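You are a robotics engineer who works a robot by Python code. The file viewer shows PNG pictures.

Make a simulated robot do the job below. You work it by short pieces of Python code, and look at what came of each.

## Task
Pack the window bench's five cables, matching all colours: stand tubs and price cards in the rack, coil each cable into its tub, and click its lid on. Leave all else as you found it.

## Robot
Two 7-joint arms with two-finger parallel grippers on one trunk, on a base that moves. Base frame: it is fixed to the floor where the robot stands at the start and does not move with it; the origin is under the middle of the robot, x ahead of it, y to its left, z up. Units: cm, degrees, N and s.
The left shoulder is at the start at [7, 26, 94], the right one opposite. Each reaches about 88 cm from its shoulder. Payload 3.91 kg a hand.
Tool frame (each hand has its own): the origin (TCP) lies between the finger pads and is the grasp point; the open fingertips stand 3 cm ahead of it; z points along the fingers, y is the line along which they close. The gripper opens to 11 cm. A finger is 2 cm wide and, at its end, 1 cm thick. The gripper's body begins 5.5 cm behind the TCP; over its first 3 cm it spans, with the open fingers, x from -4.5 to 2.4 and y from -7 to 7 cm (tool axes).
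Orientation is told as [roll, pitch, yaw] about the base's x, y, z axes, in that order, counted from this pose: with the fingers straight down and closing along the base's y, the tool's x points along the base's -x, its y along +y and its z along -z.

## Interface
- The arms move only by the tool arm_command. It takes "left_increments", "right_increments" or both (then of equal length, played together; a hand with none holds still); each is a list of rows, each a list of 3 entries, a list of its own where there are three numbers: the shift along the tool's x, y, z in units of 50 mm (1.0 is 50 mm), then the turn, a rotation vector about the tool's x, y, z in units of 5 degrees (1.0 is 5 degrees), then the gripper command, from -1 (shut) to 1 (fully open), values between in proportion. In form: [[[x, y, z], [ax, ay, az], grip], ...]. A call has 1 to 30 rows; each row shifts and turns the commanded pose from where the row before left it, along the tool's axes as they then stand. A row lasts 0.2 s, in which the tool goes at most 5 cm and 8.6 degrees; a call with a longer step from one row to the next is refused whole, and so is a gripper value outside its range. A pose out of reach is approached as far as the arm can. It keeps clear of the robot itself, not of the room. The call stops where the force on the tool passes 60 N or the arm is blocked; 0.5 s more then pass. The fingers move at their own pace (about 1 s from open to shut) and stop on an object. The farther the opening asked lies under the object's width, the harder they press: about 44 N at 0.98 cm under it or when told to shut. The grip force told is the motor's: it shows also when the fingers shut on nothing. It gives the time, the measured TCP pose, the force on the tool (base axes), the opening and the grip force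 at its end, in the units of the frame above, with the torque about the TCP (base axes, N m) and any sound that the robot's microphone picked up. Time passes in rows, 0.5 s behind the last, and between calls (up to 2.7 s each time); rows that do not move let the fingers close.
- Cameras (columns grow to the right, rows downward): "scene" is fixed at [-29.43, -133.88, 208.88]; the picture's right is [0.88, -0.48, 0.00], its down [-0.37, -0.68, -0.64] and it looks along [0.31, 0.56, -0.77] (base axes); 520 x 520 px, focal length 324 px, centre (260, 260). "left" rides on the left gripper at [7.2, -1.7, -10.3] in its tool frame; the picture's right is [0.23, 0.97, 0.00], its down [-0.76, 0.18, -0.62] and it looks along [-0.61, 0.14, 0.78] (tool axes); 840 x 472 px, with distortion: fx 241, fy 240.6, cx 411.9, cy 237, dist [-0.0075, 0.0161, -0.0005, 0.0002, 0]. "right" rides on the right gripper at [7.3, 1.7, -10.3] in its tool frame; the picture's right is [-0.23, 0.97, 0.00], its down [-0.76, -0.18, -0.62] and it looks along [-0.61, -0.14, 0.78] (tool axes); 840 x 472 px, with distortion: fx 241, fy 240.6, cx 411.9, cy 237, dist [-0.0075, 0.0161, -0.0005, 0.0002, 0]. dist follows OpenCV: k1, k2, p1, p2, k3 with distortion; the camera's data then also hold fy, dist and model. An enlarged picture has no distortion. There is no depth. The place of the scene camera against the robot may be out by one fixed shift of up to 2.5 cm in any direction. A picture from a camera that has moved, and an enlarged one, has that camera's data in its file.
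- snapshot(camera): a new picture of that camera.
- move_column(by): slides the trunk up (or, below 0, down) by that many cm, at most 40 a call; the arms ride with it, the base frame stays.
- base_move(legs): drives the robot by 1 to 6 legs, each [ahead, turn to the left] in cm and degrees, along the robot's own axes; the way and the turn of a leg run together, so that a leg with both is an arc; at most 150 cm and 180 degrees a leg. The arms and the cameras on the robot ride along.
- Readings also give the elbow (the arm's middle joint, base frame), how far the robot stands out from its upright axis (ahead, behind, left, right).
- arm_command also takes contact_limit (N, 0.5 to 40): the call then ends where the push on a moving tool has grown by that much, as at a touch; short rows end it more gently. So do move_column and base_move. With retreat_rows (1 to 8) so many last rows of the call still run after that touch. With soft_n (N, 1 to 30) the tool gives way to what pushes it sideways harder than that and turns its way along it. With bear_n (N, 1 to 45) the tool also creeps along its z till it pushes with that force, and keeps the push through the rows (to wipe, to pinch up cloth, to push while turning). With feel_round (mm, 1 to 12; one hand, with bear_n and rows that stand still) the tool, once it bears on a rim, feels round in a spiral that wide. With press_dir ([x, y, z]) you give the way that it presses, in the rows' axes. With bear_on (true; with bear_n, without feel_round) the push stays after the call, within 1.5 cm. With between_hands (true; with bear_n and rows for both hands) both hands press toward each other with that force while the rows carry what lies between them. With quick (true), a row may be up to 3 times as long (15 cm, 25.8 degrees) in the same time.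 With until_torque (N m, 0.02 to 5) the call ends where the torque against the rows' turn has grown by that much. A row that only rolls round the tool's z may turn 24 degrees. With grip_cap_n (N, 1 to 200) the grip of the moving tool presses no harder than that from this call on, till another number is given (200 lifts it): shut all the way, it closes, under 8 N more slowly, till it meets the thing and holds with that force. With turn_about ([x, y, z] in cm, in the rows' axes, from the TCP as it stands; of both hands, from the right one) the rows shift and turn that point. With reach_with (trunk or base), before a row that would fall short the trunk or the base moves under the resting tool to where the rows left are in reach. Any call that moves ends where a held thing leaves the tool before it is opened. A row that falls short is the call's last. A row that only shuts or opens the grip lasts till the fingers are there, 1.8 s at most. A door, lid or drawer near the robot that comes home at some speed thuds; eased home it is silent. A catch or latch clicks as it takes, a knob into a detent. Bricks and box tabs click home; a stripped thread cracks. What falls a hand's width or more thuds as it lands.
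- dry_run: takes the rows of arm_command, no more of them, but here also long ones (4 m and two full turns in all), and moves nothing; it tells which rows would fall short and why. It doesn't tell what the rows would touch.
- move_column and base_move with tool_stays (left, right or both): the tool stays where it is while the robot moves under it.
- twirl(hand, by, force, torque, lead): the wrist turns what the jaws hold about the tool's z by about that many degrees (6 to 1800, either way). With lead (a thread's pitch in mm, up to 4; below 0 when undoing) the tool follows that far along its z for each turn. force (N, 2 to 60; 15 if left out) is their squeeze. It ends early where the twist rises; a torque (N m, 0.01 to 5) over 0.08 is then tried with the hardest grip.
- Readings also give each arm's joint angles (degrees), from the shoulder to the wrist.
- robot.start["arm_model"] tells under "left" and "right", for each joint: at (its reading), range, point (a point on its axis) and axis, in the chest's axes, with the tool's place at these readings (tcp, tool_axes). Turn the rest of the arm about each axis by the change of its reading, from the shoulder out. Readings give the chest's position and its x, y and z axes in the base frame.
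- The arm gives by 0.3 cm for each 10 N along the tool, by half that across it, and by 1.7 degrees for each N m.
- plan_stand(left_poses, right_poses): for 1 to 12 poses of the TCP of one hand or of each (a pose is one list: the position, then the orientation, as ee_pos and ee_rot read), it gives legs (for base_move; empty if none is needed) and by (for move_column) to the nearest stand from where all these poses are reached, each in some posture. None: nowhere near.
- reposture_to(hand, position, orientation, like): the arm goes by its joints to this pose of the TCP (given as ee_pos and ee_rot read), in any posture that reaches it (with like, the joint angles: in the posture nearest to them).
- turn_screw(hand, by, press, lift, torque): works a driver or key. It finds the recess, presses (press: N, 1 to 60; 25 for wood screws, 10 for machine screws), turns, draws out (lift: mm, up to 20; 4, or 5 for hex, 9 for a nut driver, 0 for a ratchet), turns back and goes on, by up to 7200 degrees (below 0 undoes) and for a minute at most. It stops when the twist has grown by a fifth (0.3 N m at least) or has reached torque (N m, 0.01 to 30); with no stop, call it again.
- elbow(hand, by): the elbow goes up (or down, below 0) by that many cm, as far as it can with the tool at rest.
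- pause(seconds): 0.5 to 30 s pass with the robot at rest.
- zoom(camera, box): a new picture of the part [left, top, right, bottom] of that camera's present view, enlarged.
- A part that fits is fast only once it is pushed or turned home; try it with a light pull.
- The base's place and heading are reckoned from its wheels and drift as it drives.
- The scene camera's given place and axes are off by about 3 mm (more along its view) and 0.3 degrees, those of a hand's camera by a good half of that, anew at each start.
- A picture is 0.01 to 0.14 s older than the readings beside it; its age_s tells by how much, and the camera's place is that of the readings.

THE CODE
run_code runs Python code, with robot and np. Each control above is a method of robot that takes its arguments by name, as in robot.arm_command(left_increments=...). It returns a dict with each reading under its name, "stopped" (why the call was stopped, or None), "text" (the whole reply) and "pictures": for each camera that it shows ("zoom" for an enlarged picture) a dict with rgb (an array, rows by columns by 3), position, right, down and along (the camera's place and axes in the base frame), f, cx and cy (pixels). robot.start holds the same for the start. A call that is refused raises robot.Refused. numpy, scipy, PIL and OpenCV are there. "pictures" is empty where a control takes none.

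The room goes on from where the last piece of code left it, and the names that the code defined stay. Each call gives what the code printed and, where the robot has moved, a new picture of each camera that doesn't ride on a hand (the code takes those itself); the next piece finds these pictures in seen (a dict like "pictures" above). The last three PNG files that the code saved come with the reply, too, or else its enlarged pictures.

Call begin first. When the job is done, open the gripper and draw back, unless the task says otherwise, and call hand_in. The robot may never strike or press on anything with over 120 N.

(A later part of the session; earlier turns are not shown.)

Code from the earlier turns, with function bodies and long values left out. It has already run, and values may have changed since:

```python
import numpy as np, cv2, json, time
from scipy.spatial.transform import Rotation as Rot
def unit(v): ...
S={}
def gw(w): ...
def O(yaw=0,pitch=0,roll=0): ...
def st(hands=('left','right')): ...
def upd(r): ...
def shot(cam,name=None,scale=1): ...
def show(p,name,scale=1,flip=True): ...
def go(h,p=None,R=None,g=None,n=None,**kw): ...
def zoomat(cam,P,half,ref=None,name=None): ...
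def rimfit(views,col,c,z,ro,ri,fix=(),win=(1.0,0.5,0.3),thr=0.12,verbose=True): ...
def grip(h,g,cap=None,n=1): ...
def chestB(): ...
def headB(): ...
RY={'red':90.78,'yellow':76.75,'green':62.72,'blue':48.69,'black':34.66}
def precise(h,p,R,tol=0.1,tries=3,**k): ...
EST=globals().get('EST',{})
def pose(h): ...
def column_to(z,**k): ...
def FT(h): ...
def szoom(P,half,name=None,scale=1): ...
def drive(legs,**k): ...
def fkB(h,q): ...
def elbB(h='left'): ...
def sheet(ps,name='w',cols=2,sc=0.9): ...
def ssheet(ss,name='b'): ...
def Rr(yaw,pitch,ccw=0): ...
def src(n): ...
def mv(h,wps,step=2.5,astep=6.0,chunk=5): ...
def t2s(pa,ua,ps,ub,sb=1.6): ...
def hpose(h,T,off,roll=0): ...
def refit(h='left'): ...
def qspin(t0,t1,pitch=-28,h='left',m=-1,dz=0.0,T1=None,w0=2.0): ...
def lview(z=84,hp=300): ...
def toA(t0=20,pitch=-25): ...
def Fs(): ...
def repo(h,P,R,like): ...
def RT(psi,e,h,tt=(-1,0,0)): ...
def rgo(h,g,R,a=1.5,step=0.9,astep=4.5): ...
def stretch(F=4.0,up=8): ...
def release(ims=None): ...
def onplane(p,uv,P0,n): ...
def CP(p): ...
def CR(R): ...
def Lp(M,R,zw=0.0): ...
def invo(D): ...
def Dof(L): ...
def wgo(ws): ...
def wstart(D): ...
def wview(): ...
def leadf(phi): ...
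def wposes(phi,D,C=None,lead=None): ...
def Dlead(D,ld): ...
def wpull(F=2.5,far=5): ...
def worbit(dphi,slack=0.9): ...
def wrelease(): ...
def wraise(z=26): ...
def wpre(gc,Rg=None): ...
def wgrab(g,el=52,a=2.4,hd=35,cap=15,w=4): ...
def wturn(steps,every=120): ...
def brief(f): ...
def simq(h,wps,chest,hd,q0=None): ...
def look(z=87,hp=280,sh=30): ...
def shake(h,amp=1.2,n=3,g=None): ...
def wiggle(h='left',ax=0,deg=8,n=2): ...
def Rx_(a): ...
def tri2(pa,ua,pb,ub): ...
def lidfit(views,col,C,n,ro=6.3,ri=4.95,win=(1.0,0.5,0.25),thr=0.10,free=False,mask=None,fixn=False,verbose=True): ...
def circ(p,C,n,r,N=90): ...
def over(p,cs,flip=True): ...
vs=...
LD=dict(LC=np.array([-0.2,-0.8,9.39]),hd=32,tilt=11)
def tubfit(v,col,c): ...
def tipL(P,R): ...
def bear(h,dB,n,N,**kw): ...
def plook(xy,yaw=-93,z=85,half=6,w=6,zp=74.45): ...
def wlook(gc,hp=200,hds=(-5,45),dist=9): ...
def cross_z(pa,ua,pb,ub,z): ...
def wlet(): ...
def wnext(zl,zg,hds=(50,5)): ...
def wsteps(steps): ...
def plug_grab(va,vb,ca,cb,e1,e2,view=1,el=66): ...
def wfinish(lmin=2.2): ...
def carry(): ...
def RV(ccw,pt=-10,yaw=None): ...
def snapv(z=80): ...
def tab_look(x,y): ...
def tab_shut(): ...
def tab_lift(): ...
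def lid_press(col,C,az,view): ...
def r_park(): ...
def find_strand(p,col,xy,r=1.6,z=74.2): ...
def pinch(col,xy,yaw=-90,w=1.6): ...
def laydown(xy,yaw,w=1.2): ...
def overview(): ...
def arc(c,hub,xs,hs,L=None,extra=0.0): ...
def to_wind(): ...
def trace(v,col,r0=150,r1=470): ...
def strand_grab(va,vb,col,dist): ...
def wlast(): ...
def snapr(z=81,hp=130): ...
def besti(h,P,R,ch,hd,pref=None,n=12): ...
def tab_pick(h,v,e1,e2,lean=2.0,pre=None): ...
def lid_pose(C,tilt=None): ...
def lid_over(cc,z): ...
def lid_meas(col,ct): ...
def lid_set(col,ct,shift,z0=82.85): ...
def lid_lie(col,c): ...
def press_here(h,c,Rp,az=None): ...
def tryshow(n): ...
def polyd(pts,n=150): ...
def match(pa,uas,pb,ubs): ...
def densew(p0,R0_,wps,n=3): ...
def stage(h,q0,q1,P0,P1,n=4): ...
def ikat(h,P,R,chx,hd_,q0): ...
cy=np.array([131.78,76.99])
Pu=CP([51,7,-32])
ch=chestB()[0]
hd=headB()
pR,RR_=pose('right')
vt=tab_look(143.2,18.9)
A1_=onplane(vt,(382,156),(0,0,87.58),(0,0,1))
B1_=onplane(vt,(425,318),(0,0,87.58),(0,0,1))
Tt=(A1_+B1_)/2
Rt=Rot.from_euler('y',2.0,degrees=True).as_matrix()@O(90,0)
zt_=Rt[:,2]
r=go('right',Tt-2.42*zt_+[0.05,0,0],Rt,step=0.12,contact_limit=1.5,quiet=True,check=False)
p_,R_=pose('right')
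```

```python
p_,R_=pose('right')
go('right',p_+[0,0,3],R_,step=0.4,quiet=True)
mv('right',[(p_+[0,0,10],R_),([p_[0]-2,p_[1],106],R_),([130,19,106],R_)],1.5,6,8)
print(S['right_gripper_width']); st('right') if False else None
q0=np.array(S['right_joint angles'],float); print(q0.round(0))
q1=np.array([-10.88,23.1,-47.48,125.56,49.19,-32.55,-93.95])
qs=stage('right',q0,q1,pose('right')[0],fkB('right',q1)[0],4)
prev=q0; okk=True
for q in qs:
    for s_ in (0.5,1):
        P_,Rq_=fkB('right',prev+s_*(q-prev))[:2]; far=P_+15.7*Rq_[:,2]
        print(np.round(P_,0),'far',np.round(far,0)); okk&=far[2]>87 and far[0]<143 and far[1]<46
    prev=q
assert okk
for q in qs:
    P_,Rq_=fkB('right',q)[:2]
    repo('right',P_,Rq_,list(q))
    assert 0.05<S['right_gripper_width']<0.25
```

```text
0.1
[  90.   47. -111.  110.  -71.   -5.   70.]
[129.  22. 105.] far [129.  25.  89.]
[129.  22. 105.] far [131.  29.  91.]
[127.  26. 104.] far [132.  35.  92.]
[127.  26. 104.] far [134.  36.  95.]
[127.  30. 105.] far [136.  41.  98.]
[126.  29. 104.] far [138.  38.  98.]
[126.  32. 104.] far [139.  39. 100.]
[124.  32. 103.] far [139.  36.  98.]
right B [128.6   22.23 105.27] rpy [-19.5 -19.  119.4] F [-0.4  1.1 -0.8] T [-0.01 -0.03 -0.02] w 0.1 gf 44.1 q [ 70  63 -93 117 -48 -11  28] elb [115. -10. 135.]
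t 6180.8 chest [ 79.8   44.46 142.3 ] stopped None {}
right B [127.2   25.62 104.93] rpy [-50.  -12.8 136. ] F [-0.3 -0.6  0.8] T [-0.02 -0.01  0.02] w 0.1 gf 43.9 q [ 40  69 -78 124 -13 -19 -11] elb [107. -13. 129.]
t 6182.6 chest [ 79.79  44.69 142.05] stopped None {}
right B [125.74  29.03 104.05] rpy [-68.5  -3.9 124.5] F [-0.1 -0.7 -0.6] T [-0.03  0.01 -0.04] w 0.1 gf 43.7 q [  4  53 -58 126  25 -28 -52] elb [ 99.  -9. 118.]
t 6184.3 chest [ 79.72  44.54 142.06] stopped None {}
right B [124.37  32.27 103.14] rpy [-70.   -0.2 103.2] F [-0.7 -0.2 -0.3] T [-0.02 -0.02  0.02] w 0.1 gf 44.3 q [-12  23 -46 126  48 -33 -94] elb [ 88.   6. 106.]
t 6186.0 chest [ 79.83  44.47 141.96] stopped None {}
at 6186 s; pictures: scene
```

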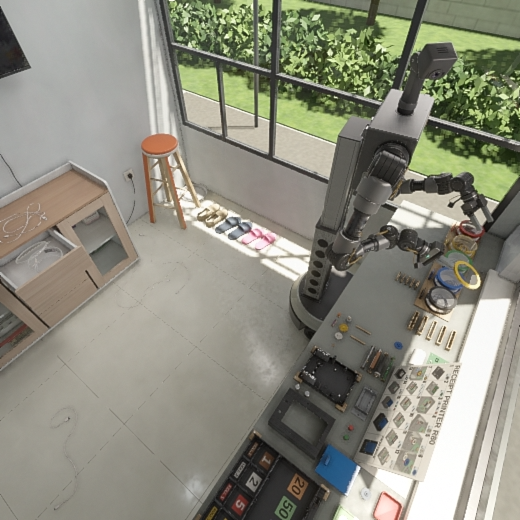

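```python
drive([[-12,0],[0,18],[13.6,0]])
column_to(134)
ch=chestB()[0]; hd=headB(); pR,RR_=pose('right'); pl,RL_=pose('left')
LD.update(h='right',cam='left',hd=33,LC=np.array([0.1,-0.8,9.2]),tilt=11)
simq('right',densew(pR,RR_,[([122,62,93],Rr(30,-75,90)),lid_pose(np.r_[cy,87]),lid_pose(np.r_[cy,81.2])],2),ch,hd)
simq('left',densew(pl,RL_,[([121.5,80.5,97],O(8,-45))],3),ch,hd)
st()
```

```text
base B [80.15 49.07] heading 26.3 stopped None stands out [55.6, 28.4, 32.5, 46.2]
[124.  56.  94.] [ -16.    7.  -39.  119.   39.  -24. -102.] m 14.0 e 0.0 0.0 elb [92. 23. 97.]
[122.  62.  93.] [ -18.   -5.  -36.  110.   34.  -15. -107.] m 2.0 e 0.0 0.0 elb [87. 29. 98.]
[123.  67.  90.] [ -11.   -7.  -39.   98.   35.   -9. -102.] m 0.0 e 0.0 0.0 elb [91. 32. 97.]
[124.  72.  88.] [ -1.  -7. -48.  82.  42.  -5. -92.] m 0.0 e 0.0 0.0 elb [96. 35. 97.]
[124.  72.  85.] [  1.  -7. -50.  75.  43.  -2. -86.] m 0.0 e 0.0 0.0 elb [97. 36. 97.]
[124.  72.  82.] [  4.  -7. -53.  66.  46.   1. -79.] m 0.0 e 0.0 0.0 elb [98. 37. 97.]
[122.  79. 100.] [  3.  -3. -19. 122.  -7. -75.   3.] m 4.0 e 0.0 0.0 elb [81. 75. 97.]
[122.  80.  99.] [  5.   1. -23. 120.  -2. -76.   6.] m 8.0 e 0.0 0.0 elb [80. 78. 97.]
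[122.  80.  97.] [  6.   4. -26. 118.   1. -77.   9.] m 11.0 e 0.0 0.0 elb [80. 80. 97.]
left B [122.44  77.76 102.13] rpy [  0.1 -54.8   1.4] F [ 0.4 -0.2 -0.2] T [0.02 0.02 0.02] w 8.0 gf 0.1 q [  2  -8 -14 123 -13 -73   0] elb [82. 71. 97.]
right B [125.99  50.76  95.2 ] rpy [-70.   -0.2 121.1] F [0.2 0.8 0.3] T [-0.    0.06  0.  ] w 0.1 gf 44.0 q [-12  23 -46 126  48 -33 -94] elb [99. 14. 99.]
t 6190.8 chest [ 79.96  48.69 134.05] stopped None {}
at 6191 s; pictures: scene
```

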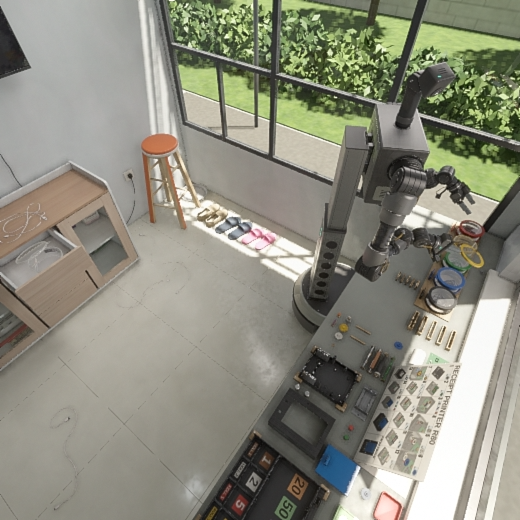

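```python
mv('left',[([122,82.5,98],O(6,-45),gw(10))],1.5,3,3)
print(elbB())
zl=zoomat('left',np.r_[cy,80],140)
res=rimfit([zl],'yellow',cy,80.0,6.02,5.74,fix=('z','ro','ri'))
ct=np.array([res['x'],res['y']])
show(zl,'a')
mv('right',[([123,62,93],Rr(30,-75,90))],2,5,6)
lid_over(ct,87)
o=lid_meas('yellow',ct); st()
```

```text
[82.85 72.22 97.32]
yellow {'x': 131.21, 'y': 76.9, 'z': 80.0, 'ro': 6.02, 'ri': 5.74} n [61] med 0.026
yellow C [131.84  77.53  86.62] n [0.17 0.11 0.98] tilt 11.5 ro 6.30 ri 5.05 N [132] med 0.011
  in tool [-0.12 -0.52  9.7 ] [ 0.   -1.    0.01] rel [0.63 0.63]
left B [121.98  82.48  98.01] rpy [  0.  -44.9   5.9] F [-0.4  0.4  0.6] T [ 0.02 -0.01  0.  ] w 10.01 gf 0.1 q [  5  -9  -5 117 -21 -79   4] elb [84. 71. 97.]
right B [123.84  72.19  87.97] rpy [-79.  -0. 123.] F [ 0.4 -0.8  0. ] T [0.02 0.01 0.  ] w 0.1 gf 43.9 q [  1  -6 -51  82  45  -6 -90] elb [98. 35. 97.]
t 6196.9 chest [ 79.84  48.87 134.12] stopped None {}
at 6197 s; pictures: scene, a.png, w.png
```

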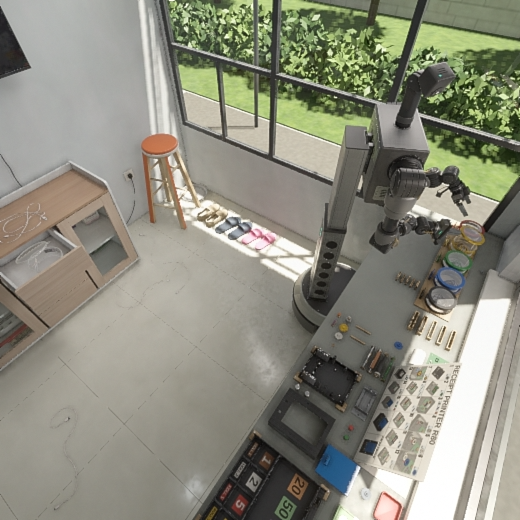

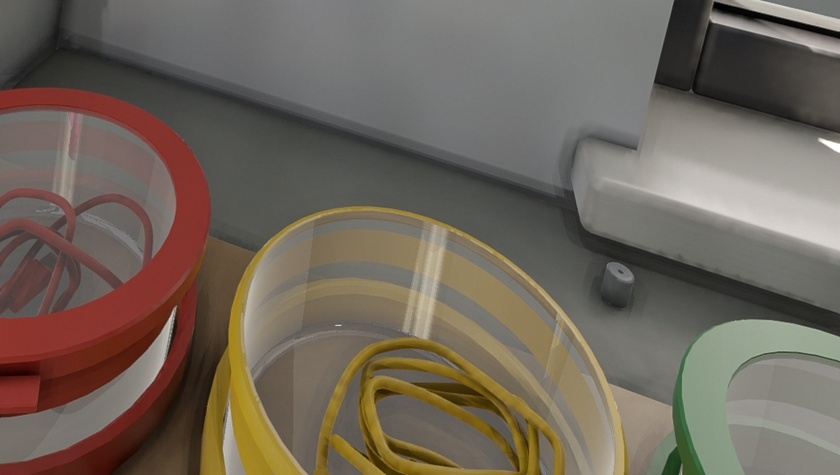

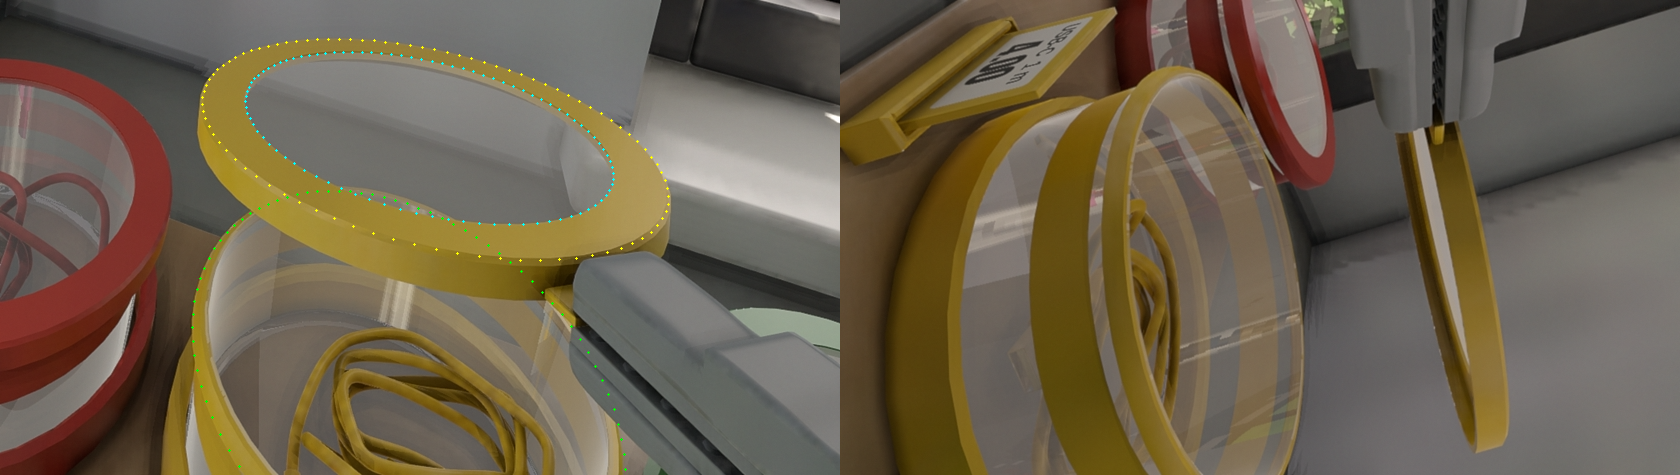

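```python
zr=zoomat('right',np.r_[ct,80],170)
r2=rimfit([zl,zr],'yellow',ct,80.0,6.02,5.74,fix=('z','ro','ri'))
LD['LC']=np.array([-0.3,-0.8,9.35])
lid_over(ct,83.3)
o=lid_meas('yellow',ct); st()
```

```text
yellow {'x': 131.21, 'y': 76.91, 'z': 80.0, 'ro': 6.02, 'ri': 5.74} n [61 38] med 0.058
yellow C [131.84  77.25  82.96] n [0.17 0.11 0.98] tilt 11.6 ro 6.30 ri 5.05 N [131] med 0.02
  in tool [-0.23 -0.56  9.7 ] [ 0.   -1.    0.01] rel [0.64 0.35]
left B [121.98  82.48  98.01] rpy [  0.  -44.9   5.9] F [-0.1 -0.  -0.8] T [0.03 0.01 0.01] w 10.01 gf 0.1 q [  5  -9  -5 117 -21 -79   4] elb [84. 71. 97.]
right B [123.89  71.82  84.27] rpy [-79.  -0. 123.] F [-0.3 -0.2 -0.3] T [ 0.01  0.02 -0.03] w 0.1 gf 44.4 q [  1  -7 -50  73  44  -1 -84] elb [98. 35. 97.]
t 6197.6 chest [ 79.81  48.83 134.  ] stopped None {}
at 6198 s; pictures: scene, w.png
```

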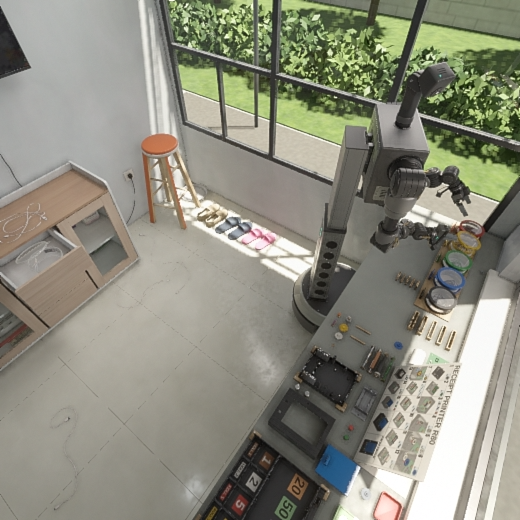

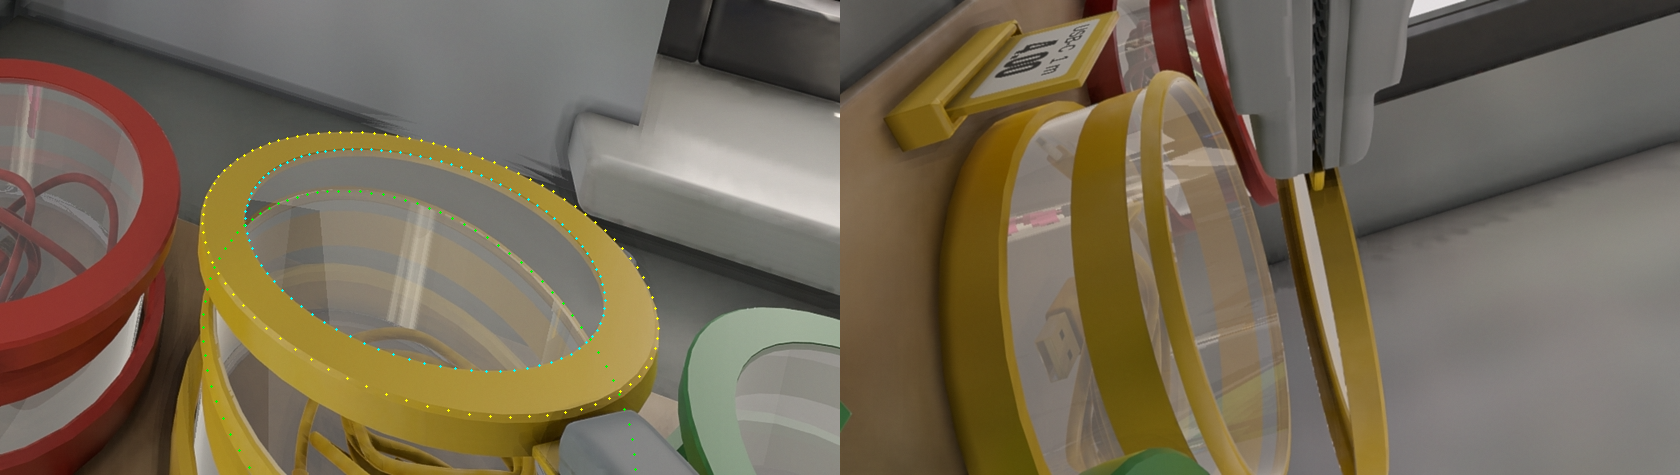

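```python
o=lid_set('yellow',ct,[0.03,-0.2],z0=82.95); st()
```

```text
0.15 [ 0.1 -0.9  0.4] -0.027 [123.93  71.58  82.78]
0.35 [-0.9 -0.1  0.9] 0.006 [123.97  71.6   82.6 ]
0.55 [ 0.1 -0.   1.2] -0.01 [123.93  71.66  82.39]
0.75 [-0.5 -0.5  0.5] 0.008 [123.93  71.63  82.23]
0.9 [-1.  -0.3  1.3] -0.001 [123.96  71.64  82.04]
0.2 [-0.6 -0.8  0.1] [0.02 0.01 0.04]
0.4 [ 0.3 -0.1  0.9] [ 0.04 -0.02  0.02]
0.55 [-0.2  0.   0.3] [ 0.04 -0.    0.01]
0.7 [-0.1  1.1  1. ] [ 0.05 -0.01  0.02]
0.85 [0.1 2.5 1.5] [ 0.13 -0.06  0.02]
yellow C [131.45  77.06  80.75] n [0.03 0.04 1.  ] tilt 2.6 ro 6.30 ri 5.05 N [107] med 0.012
high side azimuth -128.0
left B [121.98  82.48  98.01] rpy [  0.  -44.9   5.9] F [-0.1 -0.2  0.4] T [-0.02  0.05 -0.01] w 10.01 gf 0.1 q [  5  -9  -5 117 -21 -79   4] elb [84. 71. 97.]
right B [123.19  71.1   81.96] rpy [-78.9  -0.1 123.4] F [0.6 0.8 0.5] T [-0.    0.04  0.01] w 4.38 gf 0.1 q [  1  -7 -50  69  43   3 -82] elb [98. 35. 97.]
t 6215.9 chest [ 79.79  48.82 134.  ] stopped None {}
at 6216 s; pictures: scene, w.png
```

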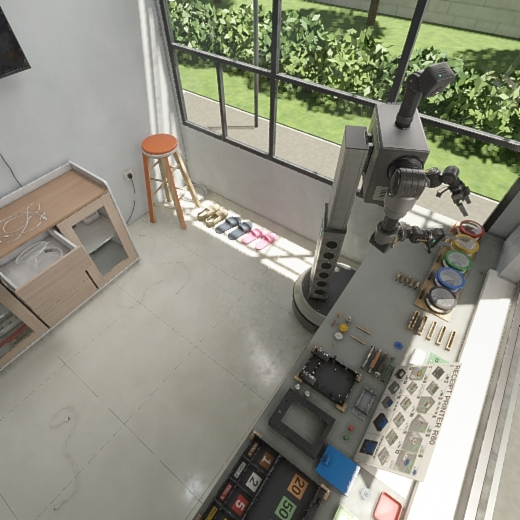

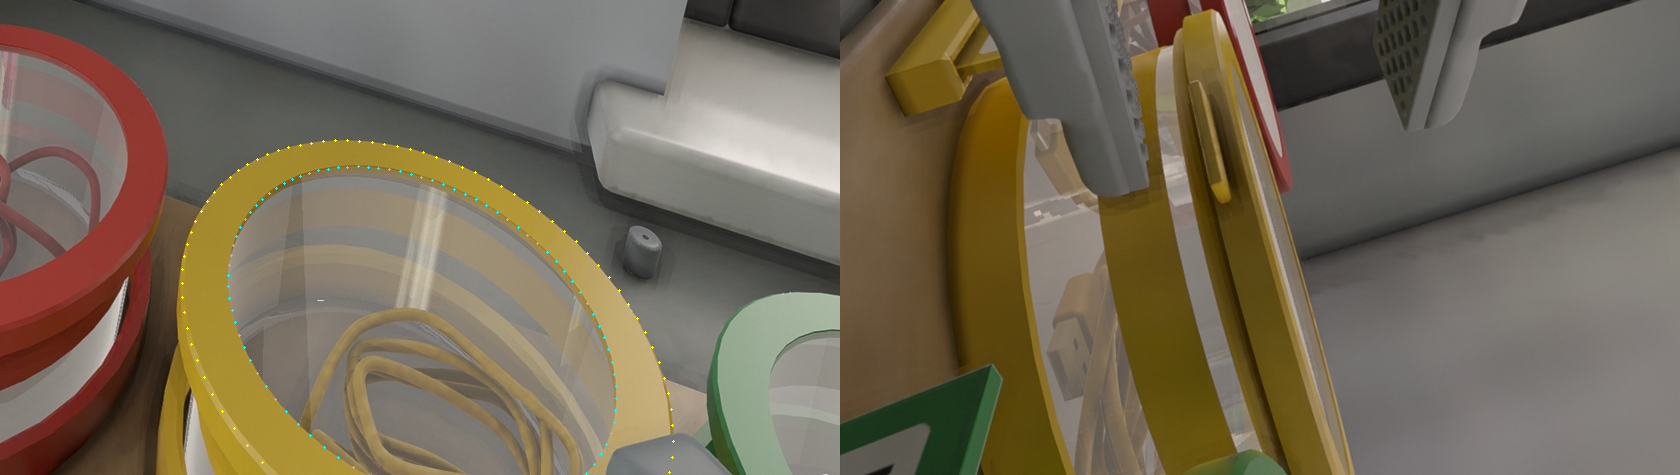

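```python
pR,RR_=pose('right'); d=LD['d']
mv('right',[(pR-2.5*d,RR_),(pR-6*d+[0,0,2],RR_)],1.0)
mv('right',[([117,58,92],Rr(42,-72,90))],2,5,6)
ch=chestB()[0]; pl,RL_=pose('left')
cl=np.array([131.4,77.0])
Rp=O(12,-28); dd=unit(Rp[:,2]*[1,1,0])[:2]; c_=cl+0.85*dd
simq('left',densew(pl,RL_,[([125,79,93],O(10,-38)),(tipL(np.r_[c_,82.8],Rp),Rp),(tipL(np.r_[c_,80.8],Rp),Rp)],1),ch,hd)
grip('left',-1,cap=20,n=1)
mv('left',[([125,79,93],O(10,-38)),(tipL(np.r_[c_,82.8],Rp),Rp)],1.5,4,4)
print(elbB())
sn=press_here('left',c_,Rp,-128)
mv('left',[([124,80,92],O(8,-40)),([122,82,97],O(6,-45),gw(10))],1.5,4,4)
o=lid_lie('yellow',cl); st()
```

```text
[125.  79.  93.] [ 14.   5. -33. 106.   0. -79.  19.] m 12.0 e 0.0 0.0 elb [84. 82. 98.]
[131.  77.  85.] [ 23.  -3. -34.  79.  -0. -73.  22.] m 4.0 e 0.0 0.0 elb [ 91.  79. 100.]
[131.  77.  83.] [ 23.  -3. -35.  75.  -1. -70.  23.] m 4.0 e 0.0 0.0 elb [ 91.  79. 100.]
[ 91.09  79.51 100.27]
touch [132.26  77.13  80.94] False
tip [132.24  77.16  80.91] F [ 0.  -0.8  4. ] None []
tip [131.97  76.98  80.63] F [1.4 0.5 1.9] None []
   >> heard: snap
tip [131.86  76.98  80.7 ] F [1.4 2.2 4.6] None ['heard: snap']
tip [131.88  76.97  80.68] F [-0.8  0.6  5. ] None []
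tip [131.89  76.96  80.68] F [-0.  -0.1  4.8] None []
tip [131.92  76.93  80.66] F [-0.6  0.3 16.1] None []
SNAPPED
yellow C [131.32  76.78  80.55] n [ 0. -0.  1.] tilt 0.2 ro 6.30 ri 5.05 N [115] med 0.012
high side azimuth 124.0
left B [121.98  81.94  97.02] rpy [  0. -45.   6.] F [-0.2 -0.1  0.8] T [0.03 0.03 0.  ] w 10.05 gf 0.0 q [  5  -4 -11 116 -22 -77  13] elb [82. 75. 97.]
right B [117.    57.99  92.08] rpy [-72.  -0. 132.] F [0.3 0.5 0. ] T [-0.02 -0.01 -0.02] w 4.38 gf 0.0 q [-14  17 -56 119  44 -21 -97] elb [96. 17. 98.]
t 6247.3 chest [ 79.99  48.77 134.13] stopped None {}
at 6247 s; pictures: scene, w.png
```

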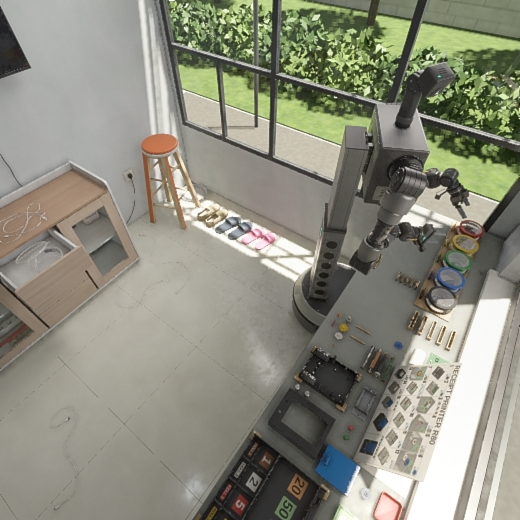

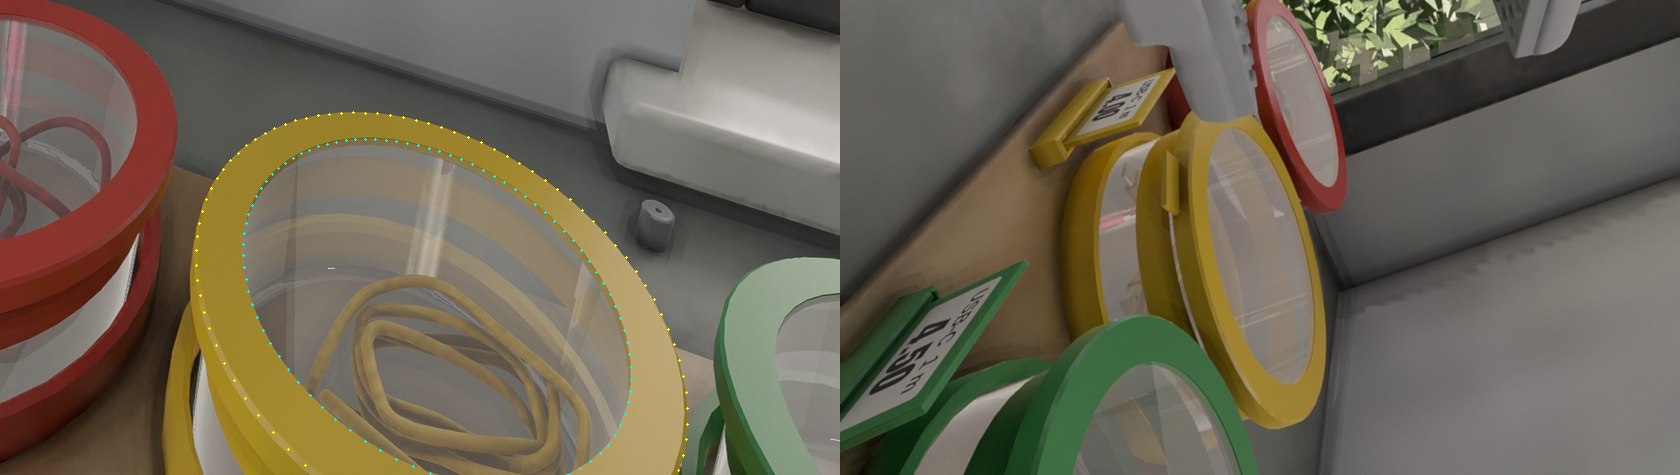

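```python
mv('right',[([117,55,97],Rr(48,-68,45),gw(10)),([118,53,100],O(55,-62),gw(10))],2,6,8)
mv('left',[([121,78,102],O(3,-55),gw(10))],1.5,4,4)
drive([[-14,0],[0,-24]])
st()
a=shot('left'); b=shot('right')
sheet([a,b],sc=1); ssheet([szoom([128,63,78],48),szoom([125,40,76],90)])
```

```text
base B [66.71 42.21] heading 2.8 stopped None stands out [55.0, 28.4, 34.9, 53.4]
left B [116.36  52.54 101.84] rpy [  0.3 -55.2 -20.9] F [0.2 0.9 0.2] T [-0.   -0.02  0.01] w 10.05 gf 0.0 q [  4   5 -27 125  -4 -72  10] elb [79. 70. 97.]
right B [103.5   30.79 100.11] rpy [  0.4 -62.1  30.8] F [-0.1  0.7  0.1] T [-0.   -0.01 -0.01] w 10.0 gf 0.1 q [ -7  35 -56 142  36 -50   0] elb [ 75.  -4. 102.]
t 6256.4 chest [ 66.98  42.24 134.13] stopped None {}
at 6256 s; pictures: scene, w.png, b.png
```

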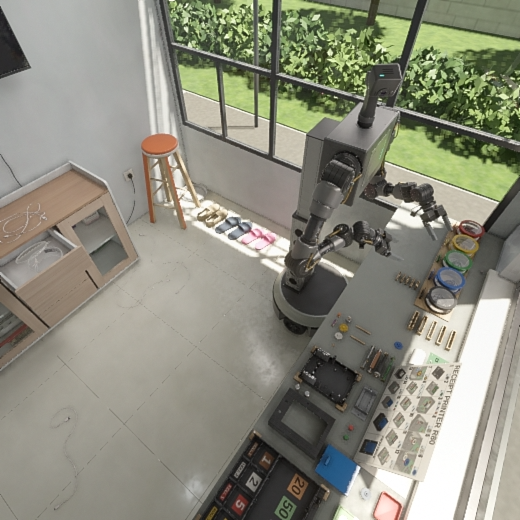

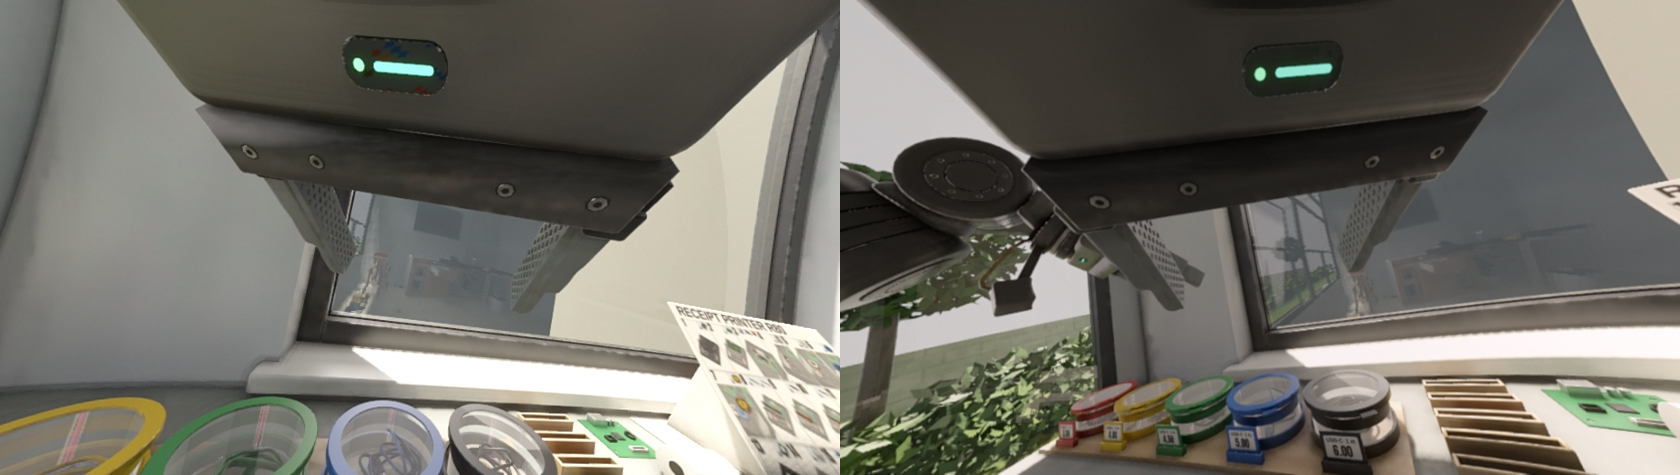

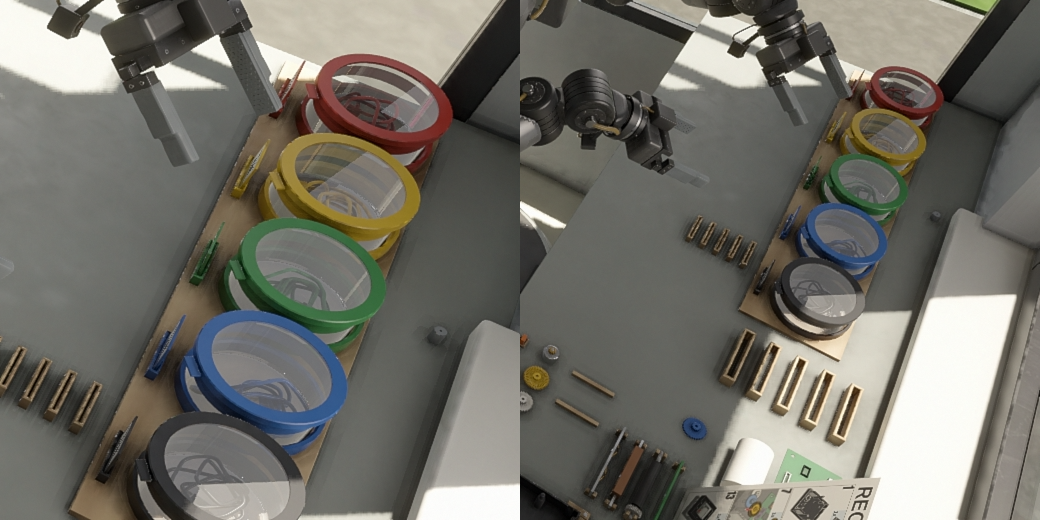

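```python
mv('right',[([100,18,104],O(25,-55),gw(10))],2,6,8)
vs=[]
for y_,yw in ((48,-12),(66,-3),(80,4)):
    mv('left',[([113,y_,88],O(yw,-42),gw(11))],2,4,4)
    print(y_,elbB())
    vs.append((y_,shot('left')))
    cols_={48:['black','blue'],66:['green'],80:['yellow','red']}[y_]
    for c_n in cols_:
        globals()['fin_'+c_n]=zoomat('left',[127.5,RY[c_n],77.5],105)
sheet([fin_red,fin_yellow,fin_green,fin_blue,fin_black],sc=1)
```

```text
Traceback (most recent call last):
  File "code668", line 2, in <module>
    mv('right',[([100,18,104],O(25,-55),gw(10))],2,6,8)
    ~~^^^^^^^^^^^^^^^^^^^^^^^^^^^^^^^^^^^^^^^^^^^^^^^^^
Short: right: right hand would fall short: row 2, 3, 4, 5, 6, 7 (row 2: joint 4 at its end (1 is at the shoulder); short by 1.8 cm and 1.0 degrees; the last pose is in reach with the trunk moved by -45.0 cm; with reach_with the robot looks for a place from which the rows are in reach)
at 6256 s; pictures: scene
```

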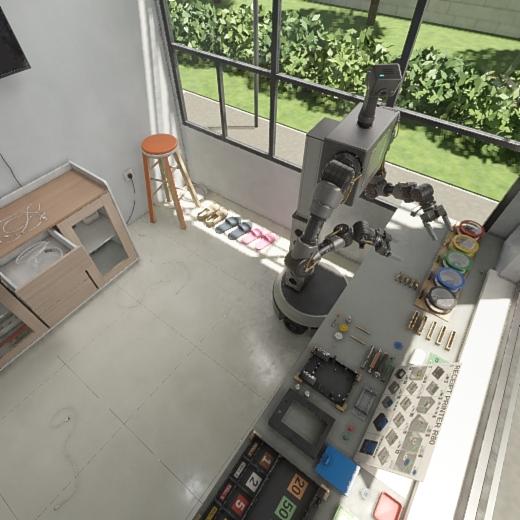

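```python
mv('left',[([113,66,89],O(-3,-42),gw(11))],2,4,4); print(elbB())
fin_green=zoomat('left',[127.5,RY['green'],77.5],105)
mv('left',[([113,80,89],O(4,-42),gw(11))],2,4,4); print(elbB())
fin_yellow=zoomat('left',[127.5,RY['yellow'],77.5],105); fin_red=zoomat('left',[127.5,RY['red'],77.5],105)
mv('right',[([113,36,89],O(15,-42),gw(11))],2,5,6)
fin_blue=zoomat('right',[127.5,RY['blue'],77.5],105); fin_black=zoomat('right',[127.5,RY['black'],77.5],105)
sheet([fin_red,fin_yellow,fin_green,fin_blue,fin_black],sc=1)
```

```text
[71.28 75.96 96.97]
[70.69 79.69 98.2 ]
at 6265 s; pictures: scene, w.png
```

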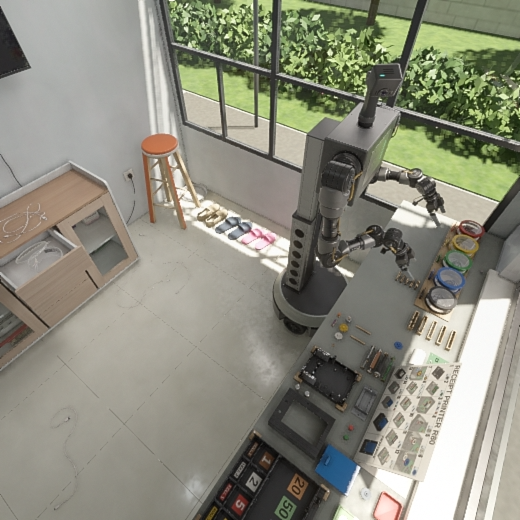

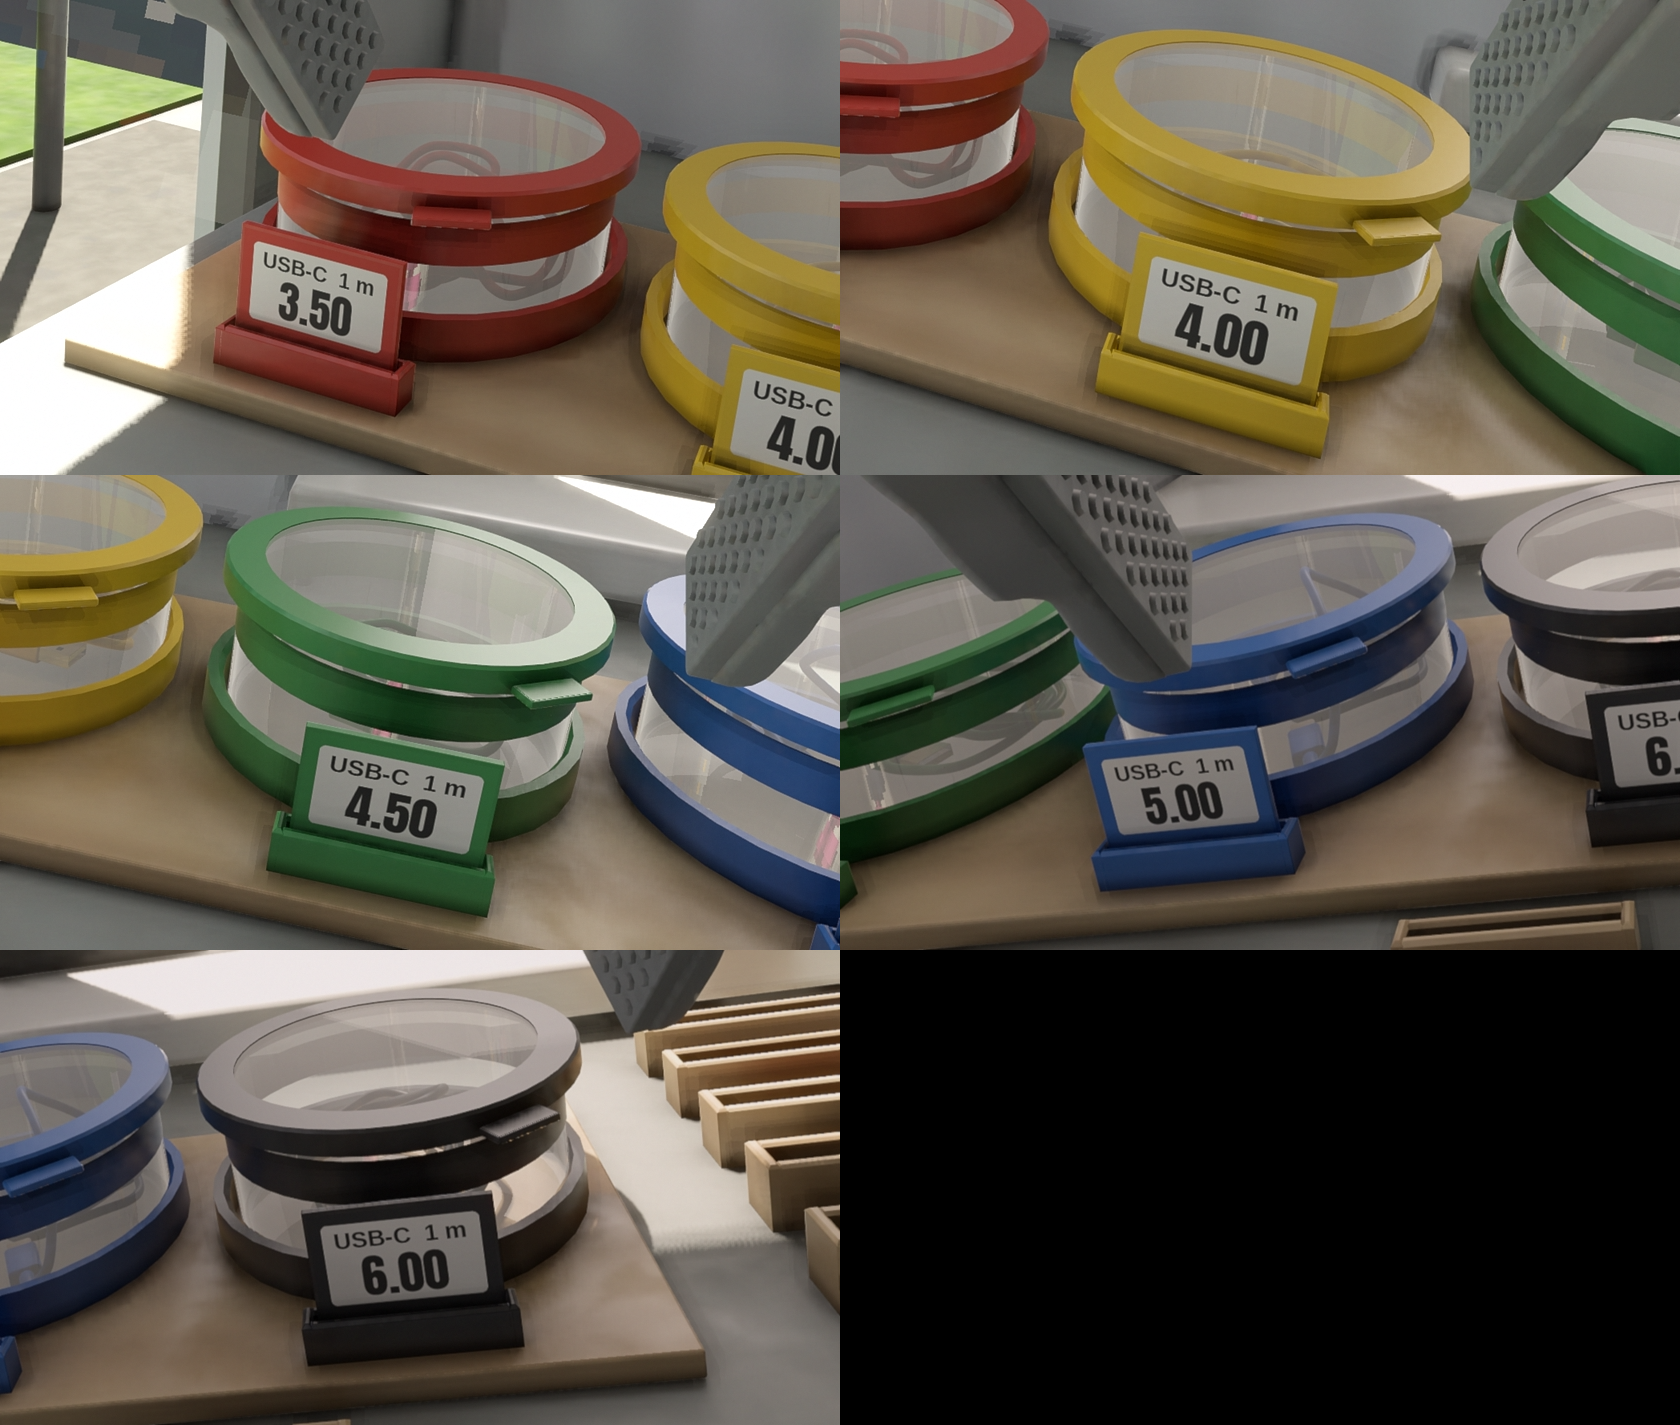

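```python
mv('right',[([112,30,100],O(15,-52),1)],2,5,6)
mv('left',[([114,68,101],O(-2,-55),1)],2,4,4)
column_to(140)
drive([[-32,0]])
upd(robot.pause(seconds=3))
st()
from PIL import Image
p0=robot.start['pictures']['scene']['rgb']; p1=robot.snapshot(camera='scene')['pictures']['scene']['rgb']
dif=np.clip(np.abs(p0.astype(int)-p1.astype(int)).sum(2)*2,0,255).astype('uint8')
I_=Image.new('RGB',(1560,520)); I_.paste(Image.fromarray(p0),(0,0)); I_.paste(Image.fromarray(p1),(520,0)); I_.paste(Image.fromarray(dif).convert('RGB'),(1040,0)); I_.save('w.png')
box=(230,180,520,520); sc=2
J_=Image.new('RGB',(290*sc*3,340*sc))
for i,im in enumerate((Image.fromarray(p0),Image.fromarray(p1),Image.fromarray(dif).convert('RGB'))): J_.paste(im.crop(box).resize((290*sc,340*sc),Image.LANCZOS),(i*290*sc,0))
J_.save('b.png')
```

```text
base B [35.06 40.44] heading 3.4 stopped None stands out [52.0, 28.4, 32.3, 32.3]
left B [ 81.86  66.7  106.7 ] rpy [ -0.2 -55.1  -1.3] F [0.1 0.  0.5] T [-0.01  0.    0.01] w 10.98 gf 0.1 q [ -6   0   1 132 -14 -70  10] elb [ 40.  66. 102.]
right B [ 80.29  28.55 105.87] rpy [ -0.1 -51.6  15.5] F [ 0.4 -0.1  0.1] T [-0.   -0.02 -0.02] w 11.0 gf 0.1 q [  0  -4 -35 134  79 -70 -67] elb [ 46.  19. 102.]
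t 6277.1 chest [ 35.07  40.61 140.1 ] stopped None {}
at 6277 s; pictures: scene, w.png, b.png
```

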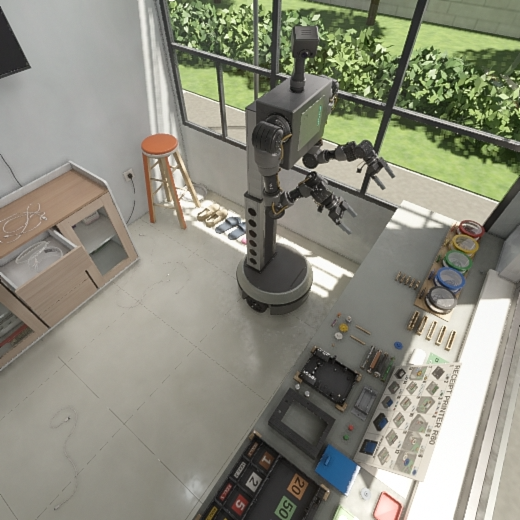

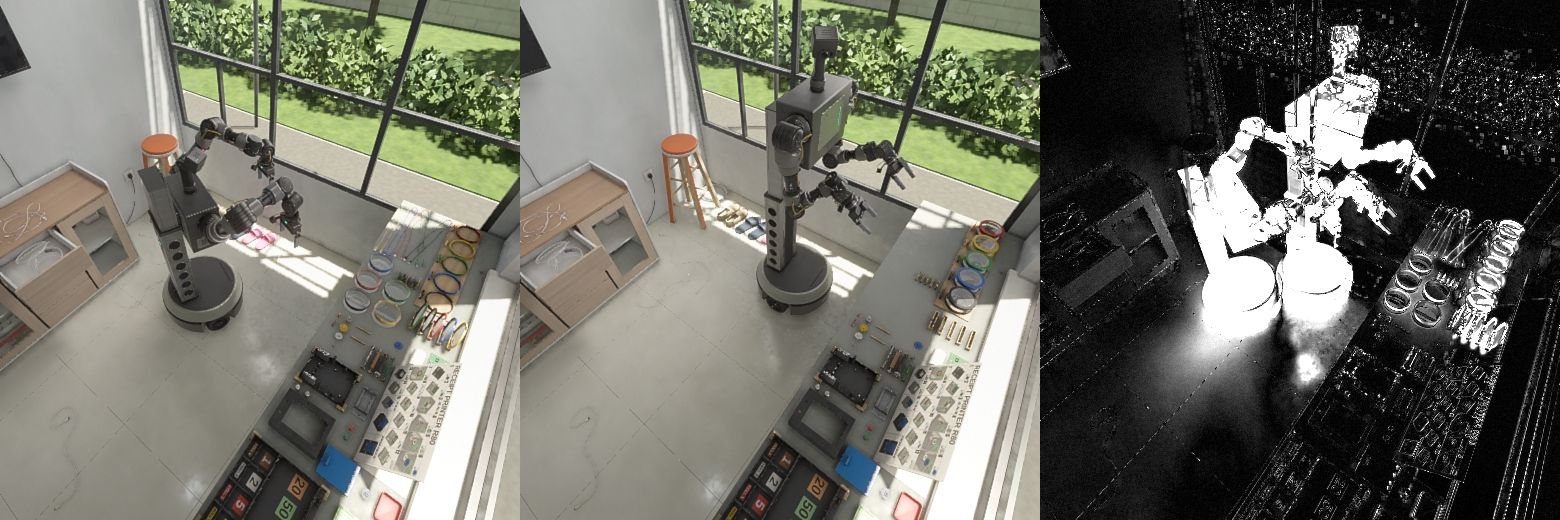

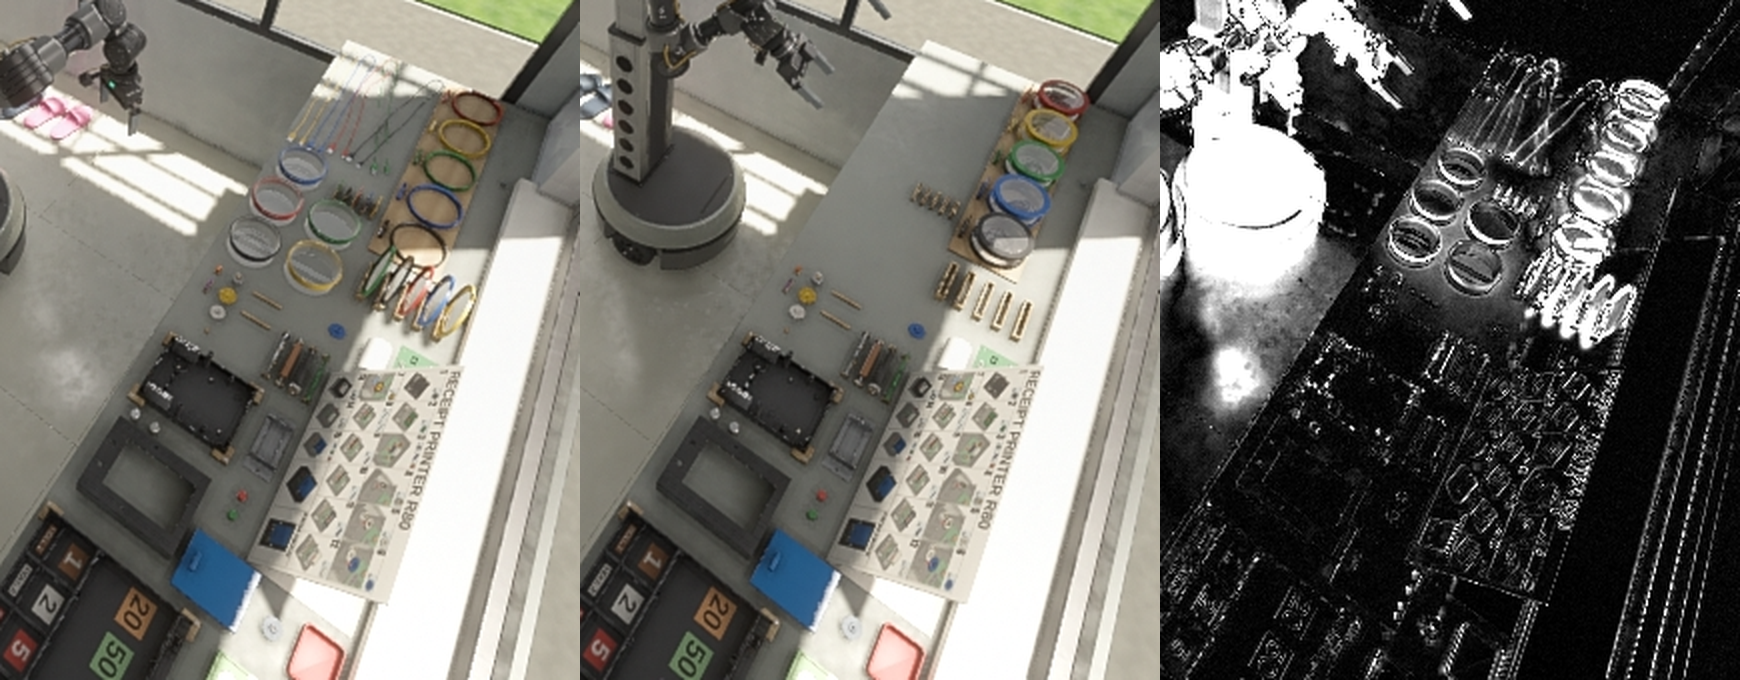

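Request:
hand_in()

```text
Handed in.
```

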